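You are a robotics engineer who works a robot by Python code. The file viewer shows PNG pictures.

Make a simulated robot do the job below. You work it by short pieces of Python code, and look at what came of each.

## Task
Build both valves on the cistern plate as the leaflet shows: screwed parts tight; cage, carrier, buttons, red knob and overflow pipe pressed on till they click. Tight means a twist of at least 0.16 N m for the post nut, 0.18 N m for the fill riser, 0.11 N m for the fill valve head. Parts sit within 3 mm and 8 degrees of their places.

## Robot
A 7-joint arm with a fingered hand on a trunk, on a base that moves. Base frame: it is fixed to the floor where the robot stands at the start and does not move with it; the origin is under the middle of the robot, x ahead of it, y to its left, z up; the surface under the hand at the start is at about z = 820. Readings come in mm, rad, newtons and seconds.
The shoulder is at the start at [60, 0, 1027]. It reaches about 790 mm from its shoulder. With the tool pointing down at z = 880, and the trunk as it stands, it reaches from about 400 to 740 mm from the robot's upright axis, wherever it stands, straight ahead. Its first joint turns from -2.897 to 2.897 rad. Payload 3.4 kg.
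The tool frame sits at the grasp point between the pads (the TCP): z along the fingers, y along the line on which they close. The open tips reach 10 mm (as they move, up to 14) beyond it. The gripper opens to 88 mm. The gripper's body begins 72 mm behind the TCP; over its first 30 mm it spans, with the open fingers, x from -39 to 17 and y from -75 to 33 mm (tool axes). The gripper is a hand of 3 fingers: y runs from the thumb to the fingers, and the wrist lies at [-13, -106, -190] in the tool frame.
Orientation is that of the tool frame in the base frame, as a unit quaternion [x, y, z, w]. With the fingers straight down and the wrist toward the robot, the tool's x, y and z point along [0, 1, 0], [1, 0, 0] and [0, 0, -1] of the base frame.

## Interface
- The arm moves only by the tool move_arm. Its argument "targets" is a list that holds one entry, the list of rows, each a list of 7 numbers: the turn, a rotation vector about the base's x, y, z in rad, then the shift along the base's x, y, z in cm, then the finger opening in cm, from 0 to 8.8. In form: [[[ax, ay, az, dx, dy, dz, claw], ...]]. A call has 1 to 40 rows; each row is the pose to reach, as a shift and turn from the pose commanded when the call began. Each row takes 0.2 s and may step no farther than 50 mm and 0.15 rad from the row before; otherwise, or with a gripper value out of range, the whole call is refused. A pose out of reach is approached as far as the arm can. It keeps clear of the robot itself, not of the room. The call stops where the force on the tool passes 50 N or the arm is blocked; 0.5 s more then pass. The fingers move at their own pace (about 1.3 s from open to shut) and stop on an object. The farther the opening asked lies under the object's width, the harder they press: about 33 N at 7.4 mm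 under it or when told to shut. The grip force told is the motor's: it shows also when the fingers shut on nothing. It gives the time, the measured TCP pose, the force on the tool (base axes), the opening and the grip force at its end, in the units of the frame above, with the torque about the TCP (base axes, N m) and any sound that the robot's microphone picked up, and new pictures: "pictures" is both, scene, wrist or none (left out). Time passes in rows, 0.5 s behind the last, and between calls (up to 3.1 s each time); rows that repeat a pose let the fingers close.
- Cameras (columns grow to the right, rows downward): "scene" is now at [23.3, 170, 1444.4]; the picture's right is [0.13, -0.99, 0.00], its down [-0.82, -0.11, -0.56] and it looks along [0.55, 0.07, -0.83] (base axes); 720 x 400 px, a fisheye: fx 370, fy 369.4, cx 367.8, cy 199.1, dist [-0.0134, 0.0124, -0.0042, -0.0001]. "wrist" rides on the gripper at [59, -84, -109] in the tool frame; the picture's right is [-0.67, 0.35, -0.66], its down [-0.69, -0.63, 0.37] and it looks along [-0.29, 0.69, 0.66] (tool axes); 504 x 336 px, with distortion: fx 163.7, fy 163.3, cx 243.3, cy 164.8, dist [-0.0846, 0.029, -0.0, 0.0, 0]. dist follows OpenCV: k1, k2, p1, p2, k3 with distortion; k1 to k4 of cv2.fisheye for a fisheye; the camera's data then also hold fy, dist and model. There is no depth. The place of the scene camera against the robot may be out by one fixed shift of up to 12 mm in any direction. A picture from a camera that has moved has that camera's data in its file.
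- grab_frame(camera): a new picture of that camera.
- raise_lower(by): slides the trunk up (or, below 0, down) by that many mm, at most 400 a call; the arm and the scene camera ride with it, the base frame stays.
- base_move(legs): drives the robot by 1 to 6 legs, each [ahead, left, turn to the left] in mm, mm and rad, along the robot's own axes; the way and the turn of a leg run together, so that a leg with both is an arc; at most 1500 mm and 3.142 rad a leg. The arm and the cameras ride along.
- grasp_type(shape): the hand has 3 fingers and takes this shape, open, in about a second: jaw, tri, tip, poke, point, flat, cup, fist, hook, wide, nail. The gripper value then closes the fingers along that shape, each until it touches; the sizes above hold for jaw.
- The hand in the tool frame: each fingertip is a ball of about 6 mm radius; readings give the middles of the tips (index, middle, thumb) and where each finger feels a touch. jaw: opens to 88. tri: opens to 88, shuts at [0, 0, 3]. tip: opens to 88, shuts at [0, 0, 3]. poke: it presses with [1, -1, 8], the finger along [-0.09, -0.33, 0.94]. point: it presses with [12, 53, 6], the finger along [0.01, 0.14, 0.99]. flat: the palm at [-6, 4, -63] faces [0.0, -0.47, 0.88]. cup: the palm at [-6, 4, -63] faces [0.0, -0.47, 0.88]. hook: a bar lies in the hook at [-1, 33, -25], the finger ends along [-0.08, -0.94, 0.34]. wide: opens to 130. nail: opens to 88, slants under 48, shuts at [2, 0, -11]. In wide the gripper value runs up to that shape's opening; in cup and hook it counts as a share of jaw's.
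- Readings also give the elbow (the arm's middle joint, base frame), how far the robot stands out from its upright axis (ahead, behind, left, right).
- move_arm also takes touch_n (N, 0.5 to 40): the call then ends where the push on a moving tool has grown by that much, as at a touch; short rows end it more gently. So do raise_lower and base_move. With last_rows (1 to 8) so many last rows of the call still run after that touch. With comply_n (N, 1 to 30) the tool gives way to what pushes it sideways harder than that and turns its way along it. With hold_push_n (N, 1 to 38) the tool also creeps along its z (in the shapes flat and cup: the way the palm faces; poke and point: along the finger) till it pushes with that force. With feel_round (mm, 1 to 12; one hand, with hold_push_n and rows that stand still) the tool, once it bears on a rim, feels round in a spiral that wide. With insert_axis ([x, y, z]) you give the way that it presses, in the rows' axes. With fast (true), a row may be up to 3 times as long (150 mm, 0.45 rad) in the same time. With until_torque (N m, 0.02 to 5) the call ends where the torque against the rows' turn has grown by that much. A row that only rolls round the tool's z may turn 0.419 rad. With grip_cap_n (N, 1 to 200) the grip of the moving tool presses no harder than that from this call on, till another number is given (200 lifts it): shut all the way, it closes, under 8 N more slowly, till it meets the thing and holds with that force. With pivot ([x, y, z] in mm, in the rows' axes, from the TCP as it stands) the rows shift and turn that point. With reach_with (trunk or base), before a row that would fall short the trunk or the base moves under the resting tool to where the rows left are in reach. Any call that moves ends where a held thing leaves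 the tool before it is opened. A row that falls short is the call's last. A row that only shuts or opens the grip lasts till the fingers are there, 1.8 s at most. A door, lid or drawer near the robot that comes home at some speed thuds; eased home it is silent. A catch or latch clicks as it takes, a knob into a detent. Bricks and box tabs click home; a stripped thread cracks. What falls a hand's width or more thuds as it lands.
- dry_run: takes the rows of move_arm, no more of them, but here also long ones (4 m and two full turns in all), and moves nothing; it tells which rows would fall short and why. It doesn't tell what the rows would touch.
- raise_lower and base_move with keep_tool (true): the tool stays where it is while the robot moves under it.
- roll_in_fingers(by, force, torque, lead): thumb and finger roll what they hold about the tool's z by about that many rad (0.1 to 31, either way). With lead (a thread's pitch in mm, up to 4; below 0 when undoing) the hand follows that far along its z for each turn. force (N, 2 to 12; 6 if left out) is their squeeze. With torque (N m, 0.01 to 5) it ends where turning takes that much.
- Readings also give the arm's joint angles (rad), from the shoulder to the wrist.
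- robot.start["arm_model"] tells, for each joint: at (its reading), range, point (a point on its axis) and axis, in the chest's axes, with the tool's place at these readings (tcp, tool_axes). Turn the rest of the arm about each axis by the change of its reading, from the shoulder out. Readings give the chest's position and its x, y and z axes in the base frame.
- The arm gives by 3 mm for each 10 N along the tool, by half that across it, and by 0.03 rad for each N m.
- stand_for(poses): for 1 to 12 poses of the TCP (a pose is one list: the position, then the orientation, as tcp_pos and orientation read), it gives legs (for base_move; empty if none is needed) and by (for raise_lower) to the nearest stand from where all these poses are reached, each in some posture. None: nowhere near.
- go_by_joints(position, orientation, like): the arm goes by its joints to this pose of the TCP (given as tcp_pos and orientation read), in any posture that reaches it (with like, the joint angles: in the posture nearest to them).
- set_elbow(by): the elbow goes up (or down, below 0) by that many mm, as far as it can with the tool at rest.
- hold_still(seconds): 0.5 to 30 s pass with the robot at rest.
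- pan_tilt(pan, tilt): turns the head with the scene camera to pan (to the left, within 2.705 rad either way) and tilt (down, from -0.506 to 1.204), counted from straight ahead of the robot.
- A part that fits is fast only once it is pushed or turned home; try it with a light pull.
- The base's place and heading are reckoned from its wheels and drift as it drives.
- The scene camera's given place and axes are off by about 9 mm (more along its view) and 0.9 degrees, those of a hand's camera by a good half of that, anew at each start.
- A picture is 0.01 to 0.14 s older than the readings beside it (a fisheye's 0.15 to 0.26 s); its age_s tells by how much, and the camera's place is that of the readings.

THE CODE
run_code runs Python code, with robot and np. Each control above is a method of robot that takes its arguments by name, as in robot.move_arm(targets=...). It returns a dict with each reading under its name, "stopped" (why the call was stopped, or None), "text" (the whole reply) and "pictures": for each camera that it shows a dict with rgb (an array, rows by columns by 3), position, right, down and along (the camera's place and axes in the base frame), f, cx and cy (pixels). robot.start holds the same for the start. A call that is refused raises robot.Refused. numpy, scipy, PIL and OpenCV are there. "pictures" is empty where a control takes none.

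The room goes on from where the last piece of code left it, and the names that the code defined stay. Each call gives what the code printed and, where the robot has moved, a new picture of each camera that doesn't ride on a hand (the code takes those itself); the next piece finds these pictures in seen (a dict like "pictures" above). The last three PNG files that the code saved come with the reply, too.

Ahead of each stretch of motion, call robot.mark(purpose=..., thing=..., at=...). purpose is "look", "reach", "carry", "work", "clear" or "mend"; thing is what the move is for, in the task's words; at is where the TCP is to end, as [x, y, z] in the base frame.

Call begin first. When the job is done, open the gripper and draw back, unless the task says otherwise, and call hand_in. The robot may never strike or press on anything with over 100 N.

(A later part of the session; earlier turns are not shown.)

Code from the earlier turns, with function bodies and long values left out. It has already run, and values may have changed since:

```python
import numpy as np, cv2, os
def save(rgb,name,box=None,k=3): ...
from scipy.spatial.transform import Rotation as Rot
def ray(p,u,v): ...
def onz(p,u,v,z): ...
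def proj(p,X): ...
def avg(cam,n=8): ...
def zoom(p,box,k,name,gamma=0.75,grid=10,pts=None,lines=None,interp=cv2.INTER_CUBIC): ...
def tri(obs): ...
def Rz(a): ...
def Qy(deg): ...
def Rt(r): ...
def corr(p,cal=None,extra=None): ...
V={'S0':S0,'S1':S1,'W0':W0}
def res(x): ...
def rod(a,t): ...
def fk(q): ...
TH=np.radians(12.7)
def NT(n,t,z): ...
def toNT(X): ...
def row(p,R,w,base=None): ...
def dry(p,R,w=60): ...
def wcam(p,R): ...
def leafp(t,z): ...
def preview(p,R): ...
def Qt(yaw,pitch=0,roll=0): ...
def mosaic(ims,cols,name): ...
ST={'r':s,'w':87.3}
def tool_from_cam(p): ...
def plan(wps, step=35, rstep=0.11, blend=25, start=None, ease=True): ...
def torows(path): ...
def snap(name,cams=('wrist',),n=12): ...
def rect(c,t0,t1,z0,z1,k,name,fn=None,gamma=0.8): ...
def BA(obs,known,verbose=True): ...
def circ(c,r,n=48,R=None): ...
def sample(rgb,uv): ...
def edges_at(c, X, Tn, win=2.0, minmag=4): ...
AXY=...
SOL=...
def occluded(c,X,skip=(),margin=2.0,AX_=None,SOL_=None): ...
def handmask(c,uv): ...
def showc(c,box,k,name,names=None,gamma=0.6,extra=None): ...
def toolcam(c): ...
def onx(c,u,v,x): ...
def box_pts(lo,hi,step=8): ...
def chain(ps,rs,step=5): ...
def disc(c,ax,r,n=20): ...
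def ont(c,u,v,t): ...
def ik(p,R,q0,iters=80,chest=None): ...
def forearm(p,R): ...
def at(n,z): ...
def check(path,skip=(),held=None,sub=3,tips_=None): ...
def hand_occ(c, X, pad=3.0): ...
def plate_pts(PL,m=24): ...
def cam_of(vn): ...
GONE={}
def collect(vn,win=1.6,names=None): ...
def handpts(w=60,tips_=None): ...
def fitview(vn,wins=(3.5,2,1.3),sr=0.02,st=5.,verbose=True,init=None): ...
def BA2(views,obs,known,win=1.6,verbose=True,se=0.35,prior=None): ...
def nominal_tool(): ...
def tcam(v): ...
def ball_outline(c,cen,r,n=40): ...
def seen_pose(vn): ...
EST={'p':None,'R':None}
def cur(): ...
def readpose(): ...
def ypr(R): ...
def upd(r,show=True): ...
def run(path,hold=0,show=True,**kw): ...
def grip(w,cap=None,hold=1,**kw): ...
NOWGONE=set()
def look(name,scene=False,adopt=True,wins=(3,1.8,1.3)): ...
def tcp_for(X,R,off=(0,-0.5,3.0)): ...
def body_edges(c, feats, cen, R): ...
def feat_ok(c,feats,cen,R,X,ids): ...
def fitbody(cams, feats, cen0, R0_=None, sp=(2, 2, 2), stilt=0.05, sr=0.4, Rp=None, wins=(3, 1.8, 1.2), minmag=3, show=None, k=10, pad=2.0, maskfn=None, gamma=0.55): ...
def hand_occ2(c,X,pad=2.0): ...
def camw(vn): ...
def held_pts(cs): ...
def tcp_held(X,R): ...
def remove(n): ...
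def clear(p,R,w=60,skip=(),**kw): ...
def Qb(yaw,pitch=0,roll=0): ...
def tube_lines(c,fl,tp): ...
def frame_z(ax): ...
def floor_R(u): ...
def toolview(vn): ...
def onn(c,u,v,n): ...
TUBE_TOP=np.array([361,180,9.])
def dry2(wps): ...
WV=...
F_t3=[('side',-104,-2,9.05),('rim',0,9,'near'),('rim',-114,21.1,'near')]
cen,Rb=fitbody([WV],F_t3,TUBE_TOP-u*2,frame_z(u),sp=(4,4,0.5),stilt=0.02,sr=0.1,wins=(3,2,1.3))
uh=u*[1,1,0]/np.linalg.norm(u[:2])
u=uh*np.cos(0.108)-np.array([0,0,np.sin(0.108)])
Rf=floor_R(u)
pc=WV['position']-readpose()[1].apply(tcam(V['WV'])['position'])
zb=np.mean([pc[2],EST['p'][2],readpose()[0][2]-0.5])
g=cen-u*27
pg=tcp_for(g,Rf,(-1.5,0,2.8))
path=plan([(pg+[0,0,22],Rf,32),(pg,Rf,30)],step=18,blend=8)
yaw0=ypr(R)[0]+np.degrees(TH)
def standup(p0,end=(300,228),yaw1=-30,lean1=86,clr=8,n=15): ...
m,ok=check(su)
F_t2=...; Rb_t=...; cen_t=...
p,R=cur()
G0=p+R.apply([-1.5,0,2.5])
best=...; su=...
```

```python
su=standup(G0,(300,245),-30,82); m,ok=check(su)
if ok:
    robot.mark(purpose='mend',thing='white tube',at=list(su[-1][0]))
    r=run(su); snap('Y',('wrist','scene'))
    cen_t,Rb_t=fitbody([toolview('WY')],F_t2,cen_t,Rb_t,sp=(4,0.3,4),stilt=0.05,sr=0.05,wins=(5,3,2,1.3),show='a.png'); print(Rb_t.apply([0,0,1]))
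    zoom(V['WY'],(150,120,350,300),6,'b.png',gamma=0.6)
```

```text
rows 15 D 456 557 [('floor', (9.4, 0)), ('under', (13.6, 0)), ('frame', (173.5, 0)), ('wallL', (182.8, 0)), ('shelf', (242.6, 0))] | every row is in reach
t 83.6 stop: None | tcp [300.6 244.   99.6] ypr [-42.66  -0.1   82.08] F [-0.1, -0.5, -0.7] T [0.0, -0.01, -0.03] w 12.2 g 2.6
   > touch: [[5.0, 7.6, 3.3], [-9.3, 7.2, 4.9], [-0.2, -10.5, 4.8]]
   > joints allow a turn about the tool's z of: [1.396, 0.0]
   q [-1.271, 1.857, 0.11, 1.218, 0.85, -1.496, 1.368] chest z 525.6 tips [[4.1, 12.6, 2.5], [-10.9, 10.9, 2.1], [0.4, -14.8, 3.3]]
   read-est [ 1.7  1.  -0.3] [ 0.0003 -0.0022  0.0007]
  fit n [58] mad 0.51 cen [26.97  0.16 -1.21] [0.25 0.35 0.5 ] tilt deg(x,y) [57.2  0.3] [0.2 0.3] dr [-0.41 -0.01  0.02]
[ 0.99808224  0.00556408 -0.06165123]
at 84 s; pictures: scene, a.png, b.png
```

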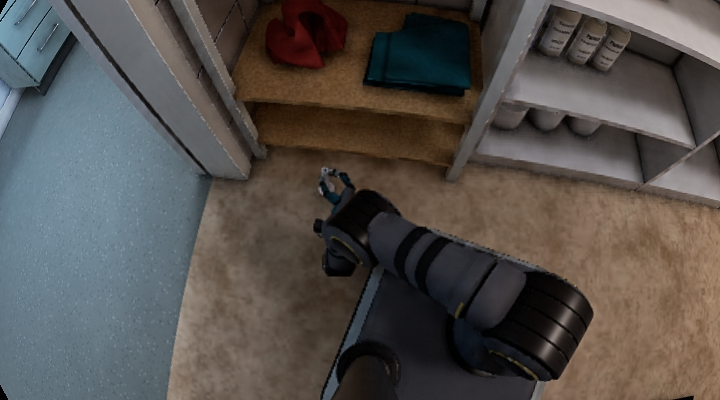

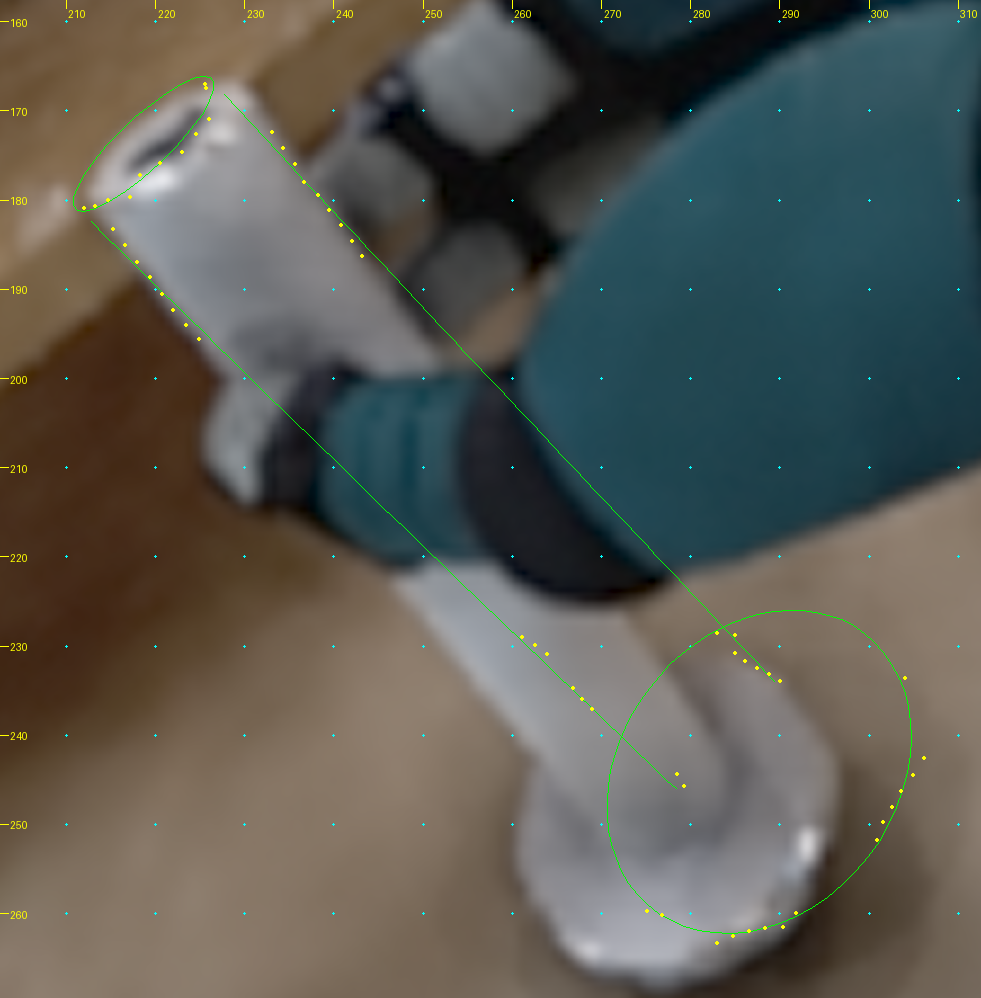

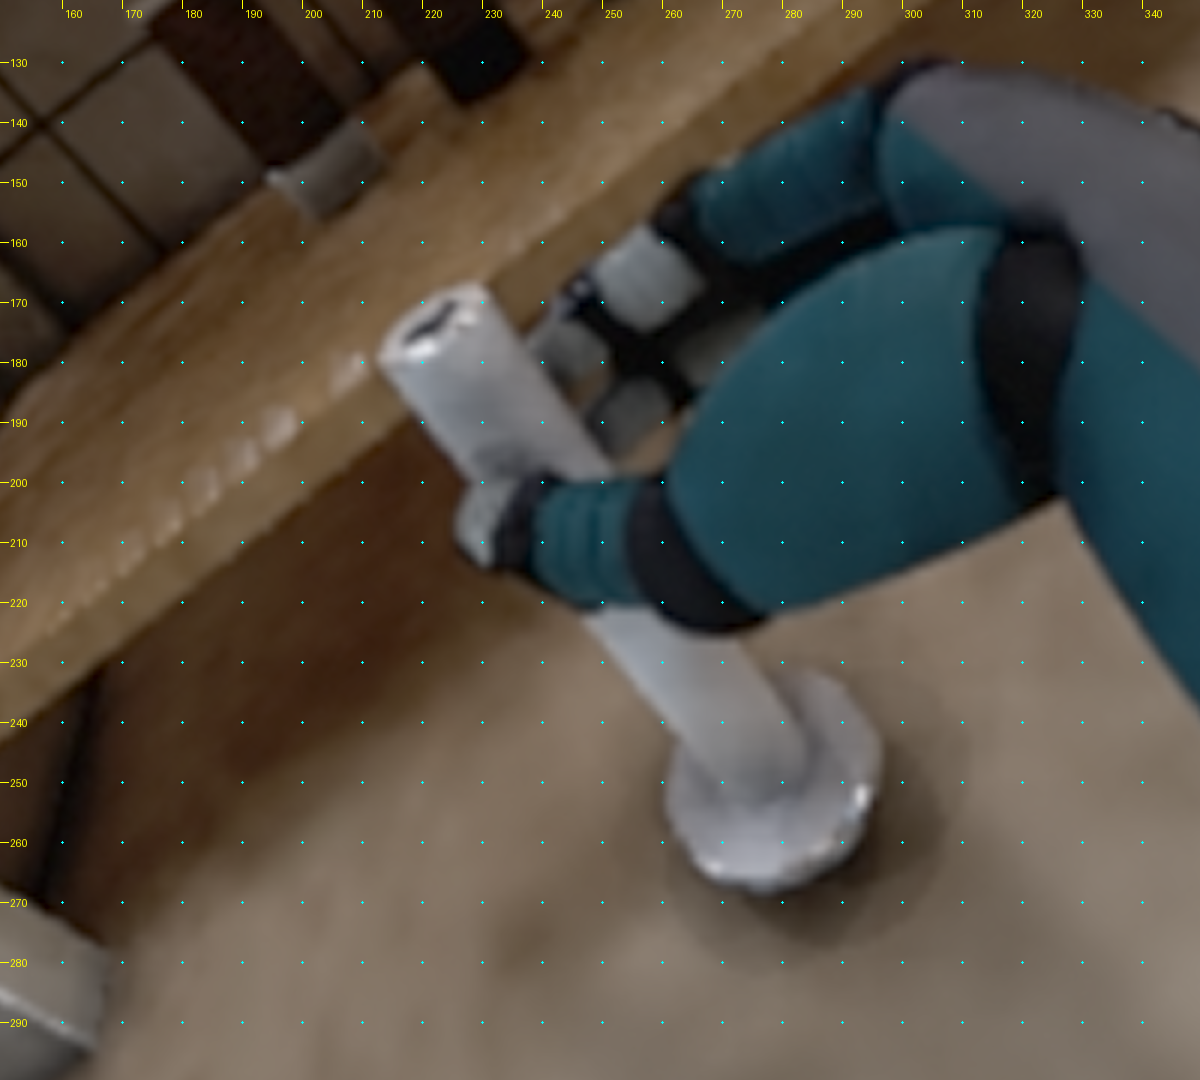

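```python
a=np.radians(11); u_t=np.array([np.cos(a),0.03,-np.sin(a)])
F_t4=[('side',-100,-2,9.2),('rim',0,9,'all'),('rim',-110.5,21.1,'far'),('rim',-114,21.1,'near')]
cen_t,Rb_t=fitbody([toolview('WY')],F_t4,np.array([0,-1.5,2.5])+u_t*25.5,frame_z(u_t),sp=(4,0.5,4),stilt=0.08,sr=0.05,wins=(5,3,2,1.3),show='a.png')
p,R=cur(); ut=Rb_t.apply([0,0,1]); uw=R.apply(ut); print(ut,'world up',uw,'tilt',np.degrees(np.arccos(uw[2])),'bottom',p+R.apply(cen_t-ut*114),'at fingers',cen_t-ut*cen_t[0]/ut[0])
```

```text
fit n [129] mad 0.15 cen [24.75  3.54  0.7 ] [0.22 0.58 0.72] tilt deg(x,y) [56.4  3.7] [0.2 0.3] dr [ 0.05 -0.01 -0.15 -0.  ]
[ 0.98360831  0.06504658 -0.16817741] world up [ 0.04150754 -0.05819999  0.99744167] tilt 4.099288772597741 bottom [299.27013604 251.48880145  10.60046739] at fingers [0.         1.90222291 4.93548421]
at 84 s; pictures: a.png
```

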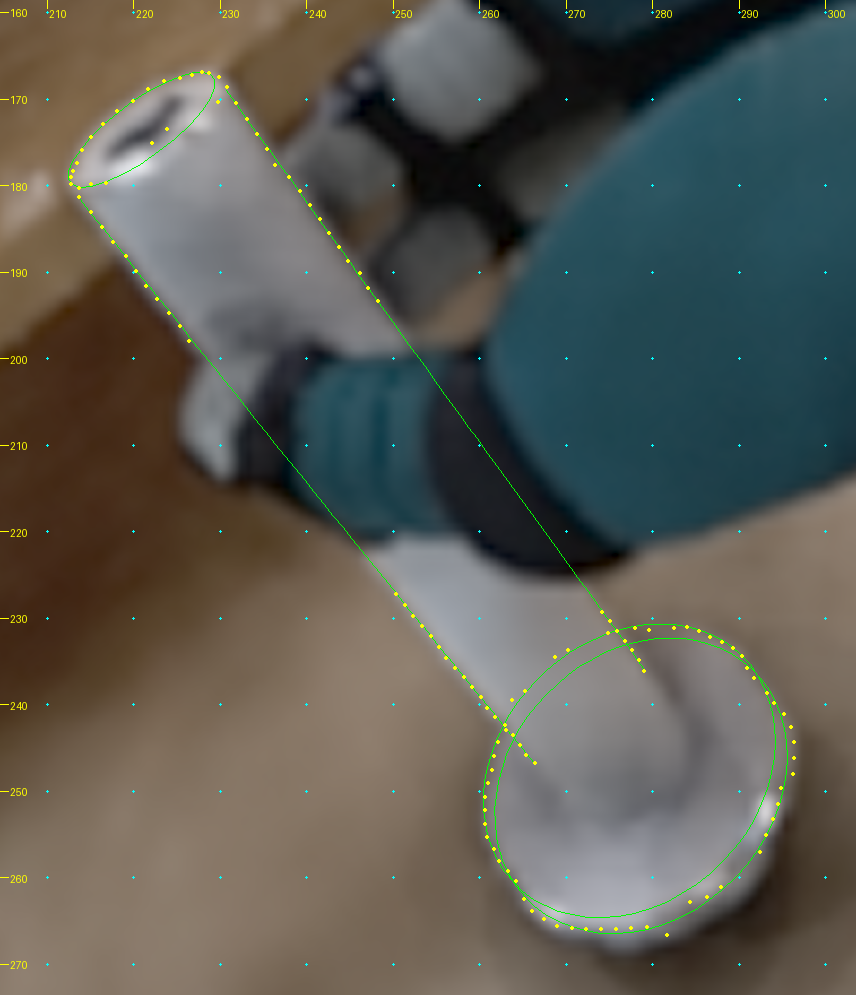

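```python
p,R=cur(); Rn=Rot.from_rotvec(np.cross(uw,[0,0,1])*0.6)*R
path=plan([(p+[0,0,-11],R,4)],step=4,ease=False); print(dry2(path))
r=run(path); r=run([(cur()[0],R,40)],hold=0)
p,R=cur(); B=np.array([299.5,250,0.]); zt=R.apply([0,0,1])*[1,1,0]
snap('Z'); c=corr(V['WZ'])
cen,Rb=fitbody([c],F_t4,B+[0,0,114],None,sp=(5,5,1),stilt=0.01,sr=0.05,wins=(6,3,2,1.3),show='a.png')
```

```text
every row is in reach
t 85.0 stop: None | tcp [300.4 243.3  88.2] ypr [-42.8   -0.11  82.07] F [0.3, 0.0, 1.7] T [0.04, -0.01, 0.05] w 12.5 g 3.1
   > touch: [[4.2, 7.7, 3.5], [-7.3, 6.5, 4.7], [1.3, -9.4, 5.0]]
   > joints allow a turn about the tool's z of: [1.396, 0.0]
   q [-1.367, 1.899, 0.021, 1.152, 0.972, -1.426, 1.401] chest z 525.2 tips [[3.9, 12.5, 3.3], [-10.9, 10.9, 2.1], [1.0, -15.0, 2.4]]
   read-est [ 1.5  0.3 -0.7] [ 0.0001 -0.0023 -0.0017]
t 86.5 stop: None | tcp [300.3 243.2  88.1] ypr [-42.74   0.04  81.97] F [1.5, -0.6, -0.1] T [-0.02, 0.04, -0.01] w 40.1 g 0.0
   > mean force: [-0.06, 0.11, 0.32]
   > joints allow a turn about the tool's z of: [1.396, 0.0]
   q [-1.367, 1.897, 0.023, 1.154, 0.972, -1.426, 1.401] chest z 525.2 tips [[4.9, 25.2, 2.8], [-9.6, 26.0, 2.8], [0.4, -27.1, 1.6]]
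   read-est [ 1.4  0.2 -0.8] [-0.      0.0009 -0.0007]
  fit n [129] mad 0.17 cen [300.7  255.45 114.43] [0.76 0.33 0.32] tilt deg(x,y) [-0.2  0.2] [0.1 0.3] dr [ 0.11  0.04 -0.3  -0.01]
at 86 s; pictures: scene, a.png
```

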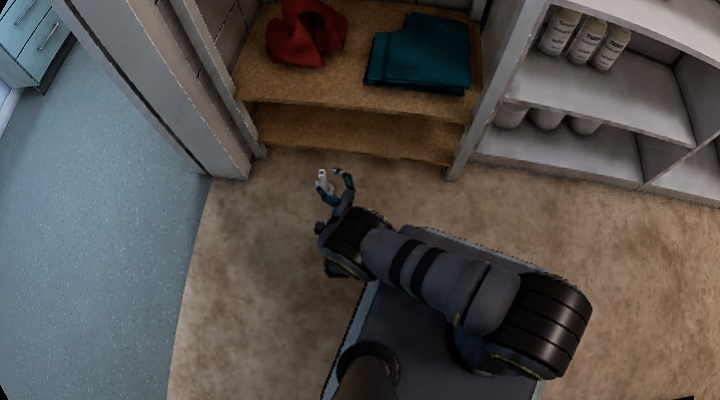

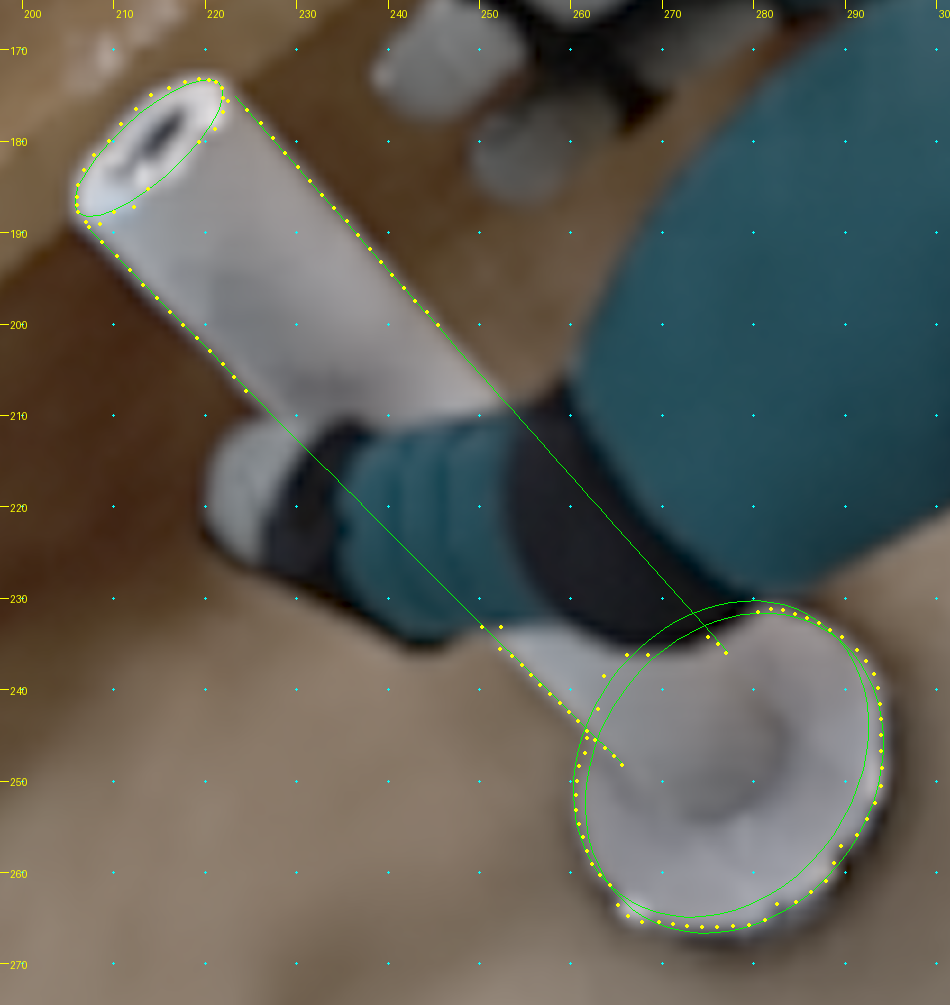

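```python
AXY['ftube']=cen[:2].copy(); SOL['ftube']=[(9.2,0,114.5),(21,0,5)]
pc=c['position']-readpose()[1].apply(tcam(V['WZ'])['position']); print(pc,EST['p']); EST['p']=(pc+EST['p'])/2
p,R=cur(); Rv=Qb(15,0,0); pv=tcp_for(at('ftube',132),Rv,(-1.5,0,2.8))
path=plan([(p+[-3,-2,50],Qb(-30,0,76),40),(pv+[-4,-4,14],Qb(-10,0,35),38),(pv,Rv,34)],blend=18,step=30,rstep=0.135)
m,ok=check(path)
if ok and m>4:
    run(path); WA2=snap('A2')
    F_t5=[('side',-90,-2,9.2),('rim',0,4.4,'all'),('rim',0,9.1,'far'),('rim',-110,21.1,'far'),('rim',-114,21.1,'near')]
    cen,Rb=fitbody([WA2],F_t5,at('ftube',114.3),None,sp=(5,5,1),stilt=0.003,sr=0.1,wins=(5,3,2,1.3),show='a.png')
    pc=WA2['position']-readpose()[1].apply(tcam(V['WA2'])['position']); print(pc,EST['p'])
```

```text
[298.78260477 245.43831189  90.04271646] [298.86654474 243.0367979   88.89956002]
rows 15 D 404 511 [('ftube', (8.2, 0)), ('under', (31.0, 14)), ('floor', (62.4, 0)), ('frame', (153.5, 14)), ('wallL', (179.9, 14))] | every row is in reach
t 90.2 stop: None | tcp [300.3 256.2 135.5] ypr [2.09 0.   0.  ] F [1.0, -0.3, -0.7] T [-0.03, -0.01, -0.04] w 35.6 g 0.0
   > joints allow a turn about the tool's z of: [1.222, 0.0]
   q [-1.401, 1.178, -0.223, 1.588, 1.731, -0.36, -0.712] chest z 525.4 tips [[5.8, 23.2, 2.9], [-9.4, 22.2, 3.2], [0.0, -23.5, 1.9]]
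   read-est [-0.  -0.7  0.7] [ 0.      0.     -0.0036]
  fit n [155] mad 0.15 cen [301.58 253.47 112.97] [0.52 0.22 0.69] tilt deg(x,y) [0.  0.2] [0.1 0.1] dr [ 0.2   0.02 -0.09 -0.05 -0.01]
[299.59935987 256.82128494 133.25774969] [300.31141165 256.89417123 134.8       ]
at 90 s; pictures: scene, a.png
```

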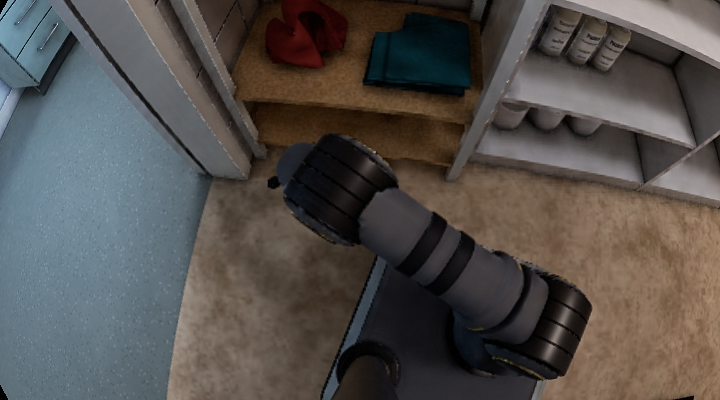

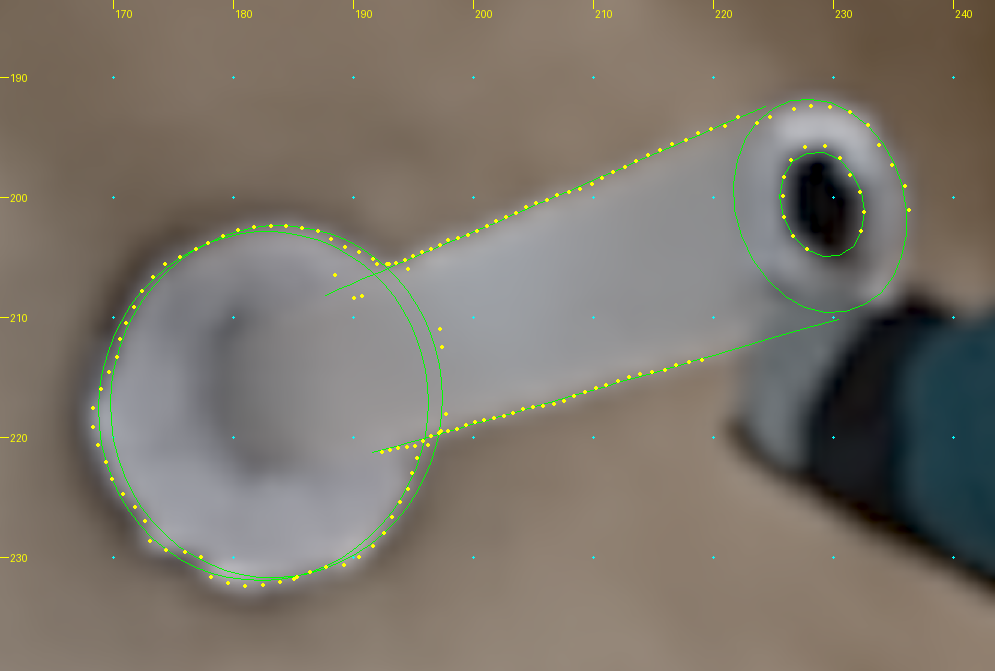

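```python
EST['p']=pc.copy(); AXY['ftube']=cen[:2].copy()
pg=tcp_for(at('ftube',cen[2]-18),Rv,(-1.5,0,2.8))
run(plan([(pg+[0,0,25],Rv,32),(pg,Rv,28)],step=14,blend=5)); r=grip(4,cap=4,hold=1)
remove('ftube')
def inhand(name,feats,cen0,R0_,sp=(2,0.6,2),show=None,stilt=0.03,wins=(3,2,1.3),sr=0.1):
    if 'W'+name not in V: snap(name)
    cen,Rb=fitbody([toolview('W'+name)],feats,cen0,R0_,sp=sp,stilt=stilt,sr=sr,wins=wins,show=show); print('   axis in tool',Rb.apply([0,0,1]).round(4)); return cen,Rb
Rdn=Rot.from_euler('x',np.pi)
F_t6=[('side',-90,-2,9.2),('rim',-110,21.1,'far'),('rim',-114,21.1,'near')]
c1,R1=inhand('B2',F_t6,[-1.5,0,-15.2],Rdn,sp=(2,1,0.5))
p,R=cur(); run(plan([(p+[0,0,5],R,4)],step=5,ease=False))
c2,R2=inhand('C2',F_t6,c1,R1,sp=(2,1,0.5))
upd(robot.hold_still(seconds=6))
c3,R3=inhand('D2',F_t6,c2,R2,sp=(2,1,0.5),show='a.png')
mosaic([zoom(V[v],(165,160,285,245),4.3,None,gamma=0.6) for v in('WB2','WC2','WD2')],3,'b.png')
```

```text
t 91.5 stop: None | tcp [302.4 254.1  98. ] ypr [2.09 0.   0.  ] F [0.3, -0.4, 0.0] T [-0.01, 0.0, -0.04] w 27.5 g 0.0
   > joints allow a turn about the tool's z of: [1.222, 0.0]
   q [-1.414, 1.307, -0.251, 1.494, 1.712, -0.333, -0.646] chest z 525.2 tips [[4.9, 19.2, 3.1], [-9.5, 20.3, 3.1], [0.0, -20.0, 3.1]]
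   read-est [ 1.2 -0.8  0.2] [ 0.      0.     -0.0036]
t 93.2 stop: None | tcp [302.4 254.2  98.2] ypr [2.09 0.   0.  ] F [0.0, -0.9, 0.9] T [0.0, 0.01, -0.01] w 9.4 g 3.0
   > mean force: [-0.26, -0.1, 0.32]
   > touch: [[3.6, 8.7, 4.4], [-4.8, 7.0, 3.0], [1.5, -7.6, 2.8]]
   > joints allow a turn about the tool's z of: [1.222, 0.0]
   q [-1.415, 1.307, -0.251, 1.494, 1.71, -0.332, -0.642] chest z 525.2 tips [[5.5, 13.1, 4.2], [-8.8, 9.5, 3.4], [-0.1, -11.8, 3.1]]
   read-est [ 1.2 -0.7  0.4] [ 0.      0.     -0.0036]
  fit n [125] mad 0.2 cen [  0.61   2.51 -15.31] [0.83 1.47 0.48] tilt deg(x,y) [1.4 1.3] [0.8 0.4] dr [ 0.04 -0.05  0.05]
   axis in tool [ 0.0238  0.023  -0.9995]
t 93.9 stop: None | tcp [303.8 255.4 101.6] ypr [2.09 0.   0.  ] F [0.3, 0.7, 0.4] T [0.0, 0.04, -0.02] w 9.1 g 3.4
   > touch: [[4.1, 8.5, 3.7], [-5.6, 6.7, 3.2], [1.5, -8.1, 3.0]]
   > joints allow a turn about the tool's z of: [1.222, 0.0]
   q [-1.414, 1.292, -0.25, 1.506, 1.712, -0.335, -0.649] chest z 525.1 tips [[5.5, 13.1, 4.2], [-9.2, 10.1, 3.3], [-0.1, -11.8, 3.1]]
   read-est [ 2.6  0.5 -1.2] [ 0.      0.     -0.0036]
  fit n [120] mad 0.11 cen [ -0.04   3.39 -15.08] [0.63 1.09 0.56] tilt deg(x,y) [0.4 2.5] [0.6 0.3] dr [ 0.07 -0.29 -0.04]
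   axis in tool [ 0.0062  0.043  -0.9991]
t 99.9 stop: None | tcp [303.8 255.5 101.8] ypr [2.09 0.   0.  ] F [-0.6, -0.5, -0.3] T [0.01, 0.01, 0.01] w 11.3 g 3.3
   > mean force: [-0.05, 0.17, -0.3]
   > touch: [[4.3, 8.3, 3.1], [-4.9, 6.3, 3.4], [-0.1, -7.0, 3.0]]
   q [-1.414, 1.292, -0.25, 1.506, 1.712, -0.335, -0.651] chest z 525.2 tips [[5.5, 13.1, 4.2], [-9.2, 10.1, 3.3], [0.4, -12.6, 1.7]]
  fit n [123] mad 0.19 cen [  0.16   4.15 -15.12] [0.57 1.06 0.48] tilt deg(x,y) [1.9 4. ] [0.6 0.3] dr [ 0.13 -0.1   0.04]
   axis in tool [ 0.0333  0.0696 -0.997 ]
at 100 s; pictures: scene, a.png, b.png
```

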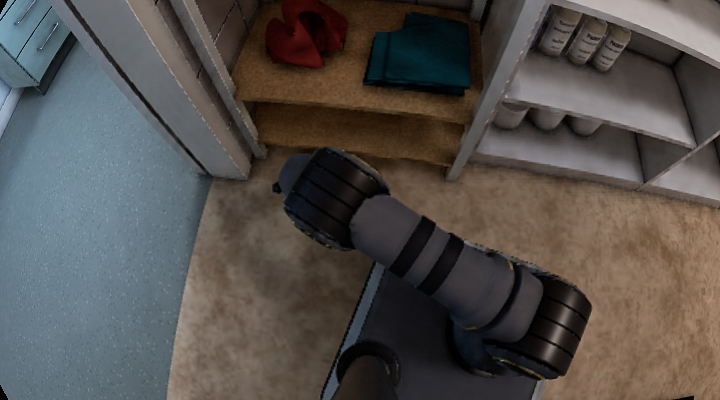

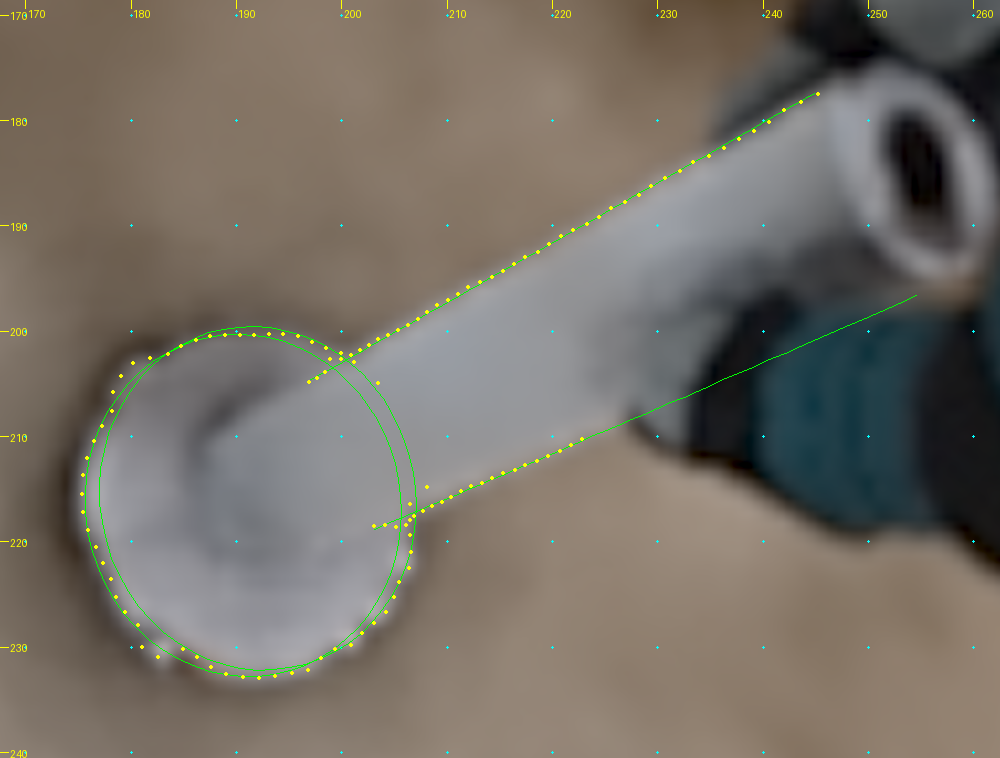

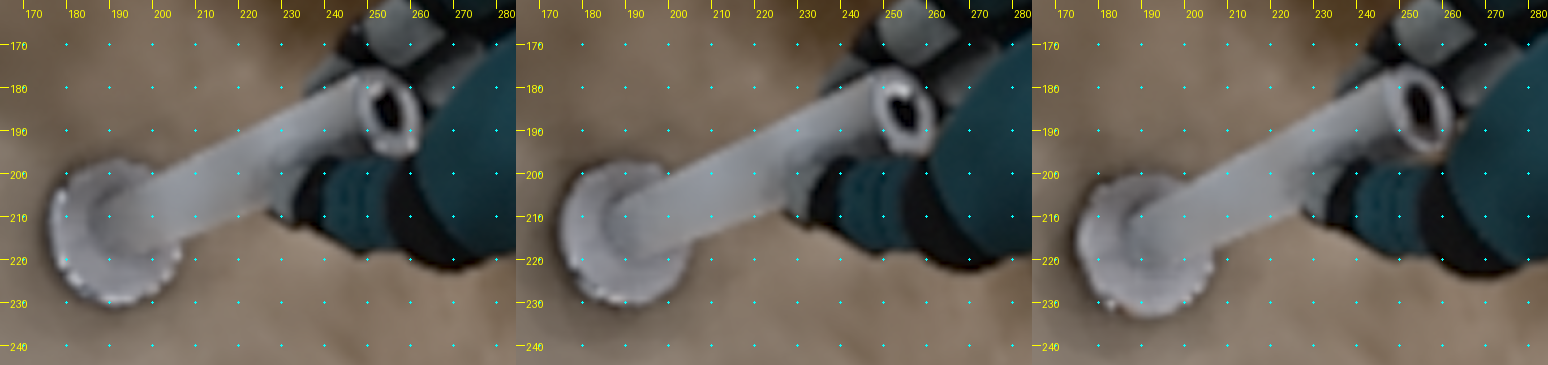

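```python
robot.mark(purpose='mend',thing='white tube',at=[285,245,700])
p,R=cur(); r=run(plan([(p+[0,0,30],R,4),(np.array([285,245,200.]),R,4)],step=16,blend=15))
if not r['stopped']:
    c4,R4=inhand('E2',F_t6,c3,R3,sp=(2,1,0.5))
    r=upd(robot.raise_lower(by=400))
    if not r['stopped']:
        c4,R4=inhand('F2',F_t6,c4,R4,sp=(2,1,0.5))
        r=upd(robot.raise_lower(by=100))
EST['p'],EST['R']=readpose()
c4,R4=inhand('G2',F_t6,c3,R3,sp=(2,1,0.5))
mosaic([zoom(V[v],(165,160,285,245),4.3,None,gamma=0.6) for v in('WD2','WE2','WG2') if v in V],3,'b.png')
```

```text
t 101.9 stop: None | tcp [286.7 243.6 202.1] ypr [2.09 0.   0.  ] F [-0.6, -0.7, -0.3] T [-0.02, 0.03, 0.01] w 11.3 g 4.1
   > touch: [[4.3, 9.1, 2.3], [-5.1, 7.3, 2.8], [1.1, -7.3, 2.6]]
   > joints allow a turn about the tool's z of: [1.92, -0.175]
   q [-1.424, 0.918, -0.215, 1.806, 1.785, -0.389, -0.808] chest z 525.5 tips [[5.5, 13.1, 4.2], [-9.2, 10.1, 3.3], [0.4, -12.6, 1.7]]
   read-est [ 1.7 -1.4  2.1] [ 0.      0.     -0.0036]
  fit n [113] mad 0.19 cen [ -0.73   5.53 -15.45] [0.73 1.34 0.59] tilt deg(x,y) [1.2 4.8] [0.7 0.4] dr [0.26 0.03 0.  ]
   axis in tool [ 0.0214  0.0841 -0.9962]
t 107.3 stop: None | tcp [286.1 244.3 600.7] ypr [2.09 0.   0.  ] F [0.2, -0.7, -1.0] T [-0.01, 0.01, -0.05] w 11.3 g 3.3
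   > touch: [[3.9, 8.7, 3.6], [-4.4, 7.0, 2.3], [1.6, -7.5, 3.0]]
   q [-1.431, 0.923, -0.223, 1.805, 1.792, -0.384, -0.808] chest z 926.1 tips [[5.5, 13.1, 4.2], [-9.2, 10.1, 3.3], [0.4, -12.6, 1.7]]
  fit n [115] mad 0.17 cen [ -0.79   6.37 -16.14] [0.57 1.06 0.83] tilt deg(x,y) [1.1 5.6] [0.6 0.3] dr [0.19 0.06 0.05]
   axis in tool [ 0.0193  0.0974 -0.9951]
t 109.1 stop: None | tcp [287.  244.6 700.3] ypr [2.09 0.   0.  ] F [-0.6, 0.5, -0.3] T [0.0, -0.01, -0.01] w 11.3 g 2.6
   > touch: [[3.6, 9.1, 3.3], [-4.8, 7.5, 2.7], [0.6, -6.4, 3.7]]
   q [-1.431, 0.929, -0.225, 1.803, 1.785, -0.382, -0.799] chest z 1027.3 tips [[5.5, 13.1, 4.2], [-9.2, 10.1, 3.3], [0.4, -12.6, 1.7]]
  fit n [121] mad 0.2 cen [ -0.23   5.13 -15.46] [0.61 1.14 0.58] tilt deg(x,y) [1.6 4.7] [0.6 0.3] dr [0.27 0.   0.04]
   axis in tool [ 0.0274  0.0829 -0.9962]
at 109 s; pictures: scene, b.png
```

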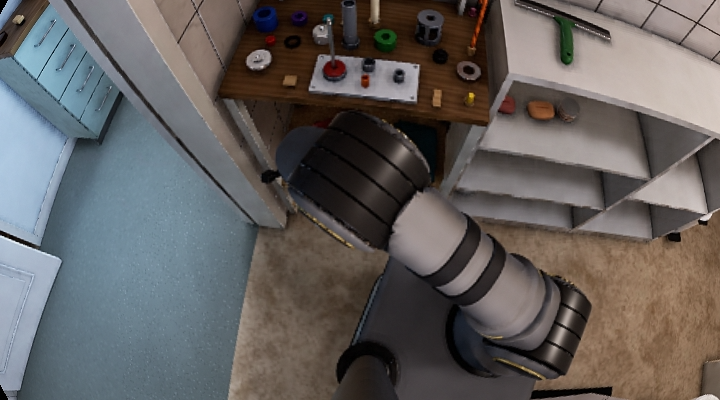

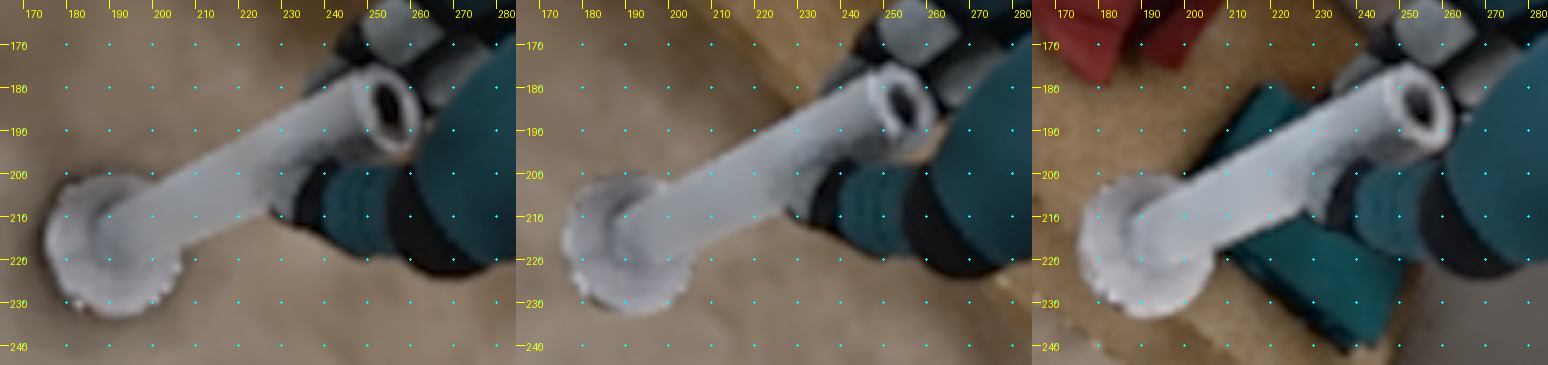

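```python
HELD={'p':np.array([0.5,3.5,-15.2]),'R':frame_z([0.025,0.068,-1])*Rot.identity()}
hp=held_pts([(9.2,-110,0),(21,-114,-110)])
p,R=cur(); Rh=Qt(0,-3,0)
path=plan([(np.array([290,225,930.]),R,4),(np.array([340,150,1085.]),Rh,4),(np.array([392,93,1112.]),Rh,4)],step=24,blend=50)
m,ok=check(path,held=hp,tips_=ST['r']['fingertips'])
if ok and m>20:
    robot.mark(purpose='carry',thing='white tube',at=[432,255,1112])
    r=run(path)
    if not r['stopped']:
        r=upd(robot.base_move(legs=[[40,162,0]])); print(r['robot x, y, heading'])
    EST['p'],EST['R']=readpose()
    snap('H2',('wrist','scene')); GONE['WH2']=set(NOWGONE); GONE['SH2']=set(NOWGONE)
    showc(corr(V['WH2']),(60,110,340,336),5,'a.png',extra=[proj(corr(V['WH2']),[at('post',845),at('post',984)])])
```

```text
rows 22 D 375 430 [('table', (41.5, 0)), ('under', (49.5, 0)), ('plate', (56.0, 4)), ('seat', (81.4, 4)), ('rsock', (93.5, 3))] | every row is in reach
t 114.6 stop: None | tcp [ 392.8   92.9 1113.1] ypr [0.37 2.93 0.01] F [0.2, 0.0, 0.1] T [0.01, -0.02, -0.03] w 12.3 g 4.2
   > touch: [[3.9, 9.3, 3.5], -, [0.7, -7.2, 3.1]]
   > joints allow a turn about the tool's z of: [1.396, -0.175]
   q [-0.887, -0.077, -0.143, 1.691, 2.801, -1.019, -2.527] chest z 1025.6 tips [[5.3, 13.4, 3.1], [-8.4, 11.0, 2.3], [0.4, -12.6, 1.7]]
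   read-est [ 0.8 -0.1  1.1] [ 0.0004 -0.0011  0.0065]
t 116.3 stop: None | tcp [ 433.   253.5 1112.4] ypr [ 0.21  2.95 -0.16] F [0.5, -0.2, -0.2] T [0.03, 0.0, 0.04] w 12.3 g 4.6
   > touch: [[3.9, 8.3, 3.0], -, [1.1, -7.6, 3.3]]
   q [-0.885, -0.075, -0.145, 1.691, 2.803, -1.018, -2.529] chest z 1025.0 tips [[5.3, 13.4, 3.1], [-8.4, 11.0, 2.3], [0.4, -12.6, 1.7]]
[40.8, 2.0, -0.004]
at 116 s; pictures: scene, a.png
```

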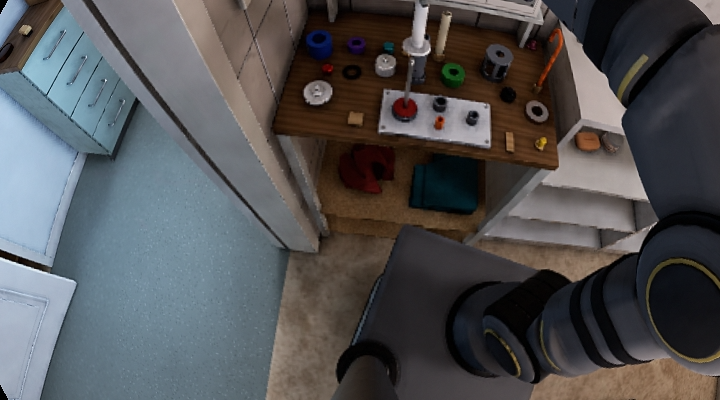

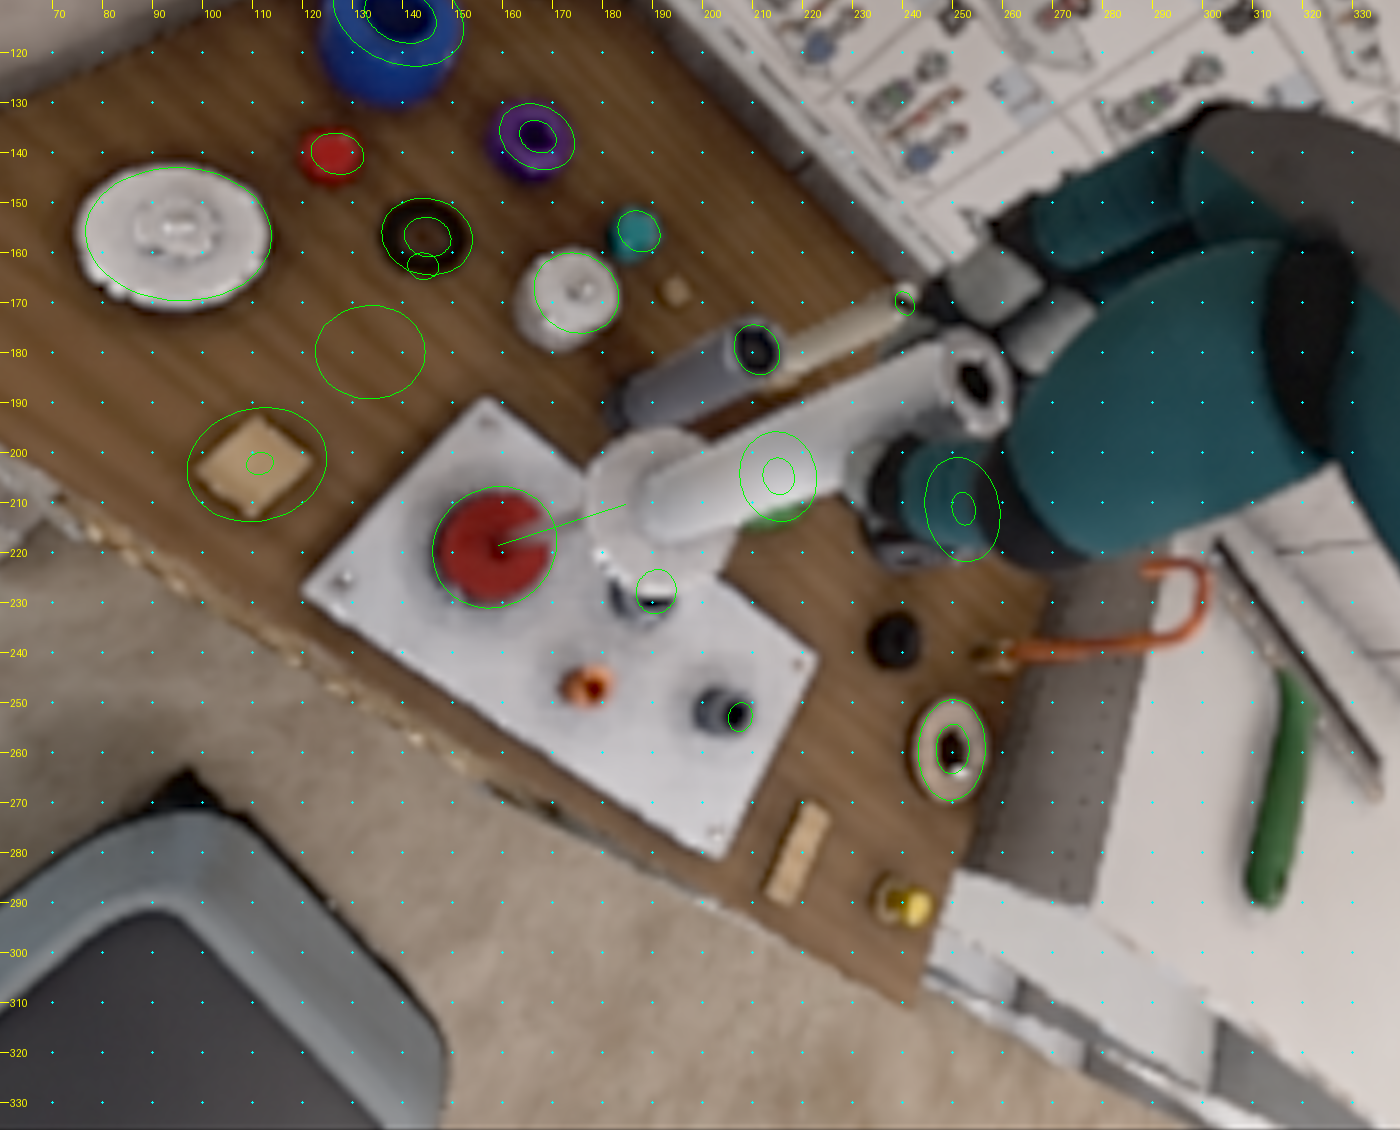

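```python
c=fitview('WH2',sr=0.006,st=3); p,R=seen_pose('WH2'); print('seen',p.round(1),ypr(R),'read',readpose()[0]); EST['p'],EST['R']=p,R
cS=fitview('SH2',sr=0.006,st=3)
F_t7=[('side',-90,-2,9.2),('rim',0,4.4,'all'),('rim',-110,21.1,'far'),('rim',-114,21.1,'near')]
cW=camw('WH2'); cS['state']=dict(cS['state'])
def nomask(c,X,ids,e): return np.ones(len(X),bool)
cen,Rb=fitbody([cW,cS],F_t7,p+R.apply(HELD['p']),R*HELD['R'],sp=(2,2,1),stilt=0.05,sr=0.15,wins=(4,2.5,1.5),show='a.png')
print('in tool',R.inv().apply(cen-p),R.inv().apply(Rb.apply([0,0,1])),'bottom off',cen+Rb.apply([0,0,-114])-at('post',984))
cen1,Rb1=fitbody([cW],F_t7,cen,Rb,sp=(2,2,1),stilt=0.05,sr=0.1,wins=(2.5,1.5))
print('in tool',R.inv().apply(cen1-p),R.inv().apply(Rb1.apply([0,0,1])),'bottom off',cen1+Rb1.apply([0,0,-114])-at('post',984))
print(dry2([(p+[0,0,-40*i],R,4) for i in range(1,5)]))
```

```text
WH2 n 240 [('blue_i', 18), ('blue_o', 19), ('purple_i', 10), ('purple_o', 10), ('green_o', 8), ('chrome_i', 11), ('chrome_o', 13), ('washer_i', 12), ('washer_o', 13), ('teal_o', 6), ('riser_i', 13), ('osock_i', 6), ('inlet_i', 10), ('carrier_o', 28), ('head_o', 14), ('knob_o', 7), ('plate', 42)] mad 0.15 
  rot [-0.0024 -0.0015 -0.0018] [0.0013 0.0023 0.0008] tr [ 0.87  0.48 -1.46] [0.91 0.69 0.41]
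seen [ 432.5  254.8 1111.3] [ 0.17  2.9  -0.32] read [ 433.   253.5 1112.4]
SH2 n 269 [('blue_i', 17), ('blue_o', 16), ('purple_i', 10), ('purple_o', 11), ('green_i', 11), ('green_o', 15), ('cage_i', 6), ('cage_o', 6), ('washer_i', 10), ('washer_o', 12), ('teal_o', 6), ('riser_i', 9), ('ovf_i', 9), ('osock_i', 13), ('inlet_i', 10), ('carrier_o', 20), ('head_o', 13), ('knob_o', 7), ('plate', 68)] mad 0.23 
  rot [ 0.0027 -0.001  -0.001 ] [0.0013 0.0021 0.0011] tr [ 0.94 -1.94 -1.54] [1.25 1.23 1.08]
  fit n [134, 118] mad 0.35 cen [ 439.62  254.51 1126.99] [0.3  0.13 0.27] tilt deg(x,y) [4.7 1.2] [0.1 0.2] dr [ 0.28  0.2  -0.36  0.85]
in tool [ -1.9775424    6.11362377 -16.02383091] [-0.00419103  0.03471135 -0.99938859] bottom off [-2.47300341 -3.34421164 29.40104856]
  fit n [140] mad 0.2 cen [ 438.    255.04 1128.33] [0.88 0.36 0.88] tilt deg(x,y) [4.9 1. ] [0.1 0.3] dr [ 0.28  0.09 -0.02  0.13]
in tool [ -1.10559524   4.58458511 -17.29420404] [-0.00827574  0.03661861 -0.99929505] bottom off [-4.41016432 -2.40733282 30.76121328]
every row is in reach
at 116 s; pictures: scene, a.png
```

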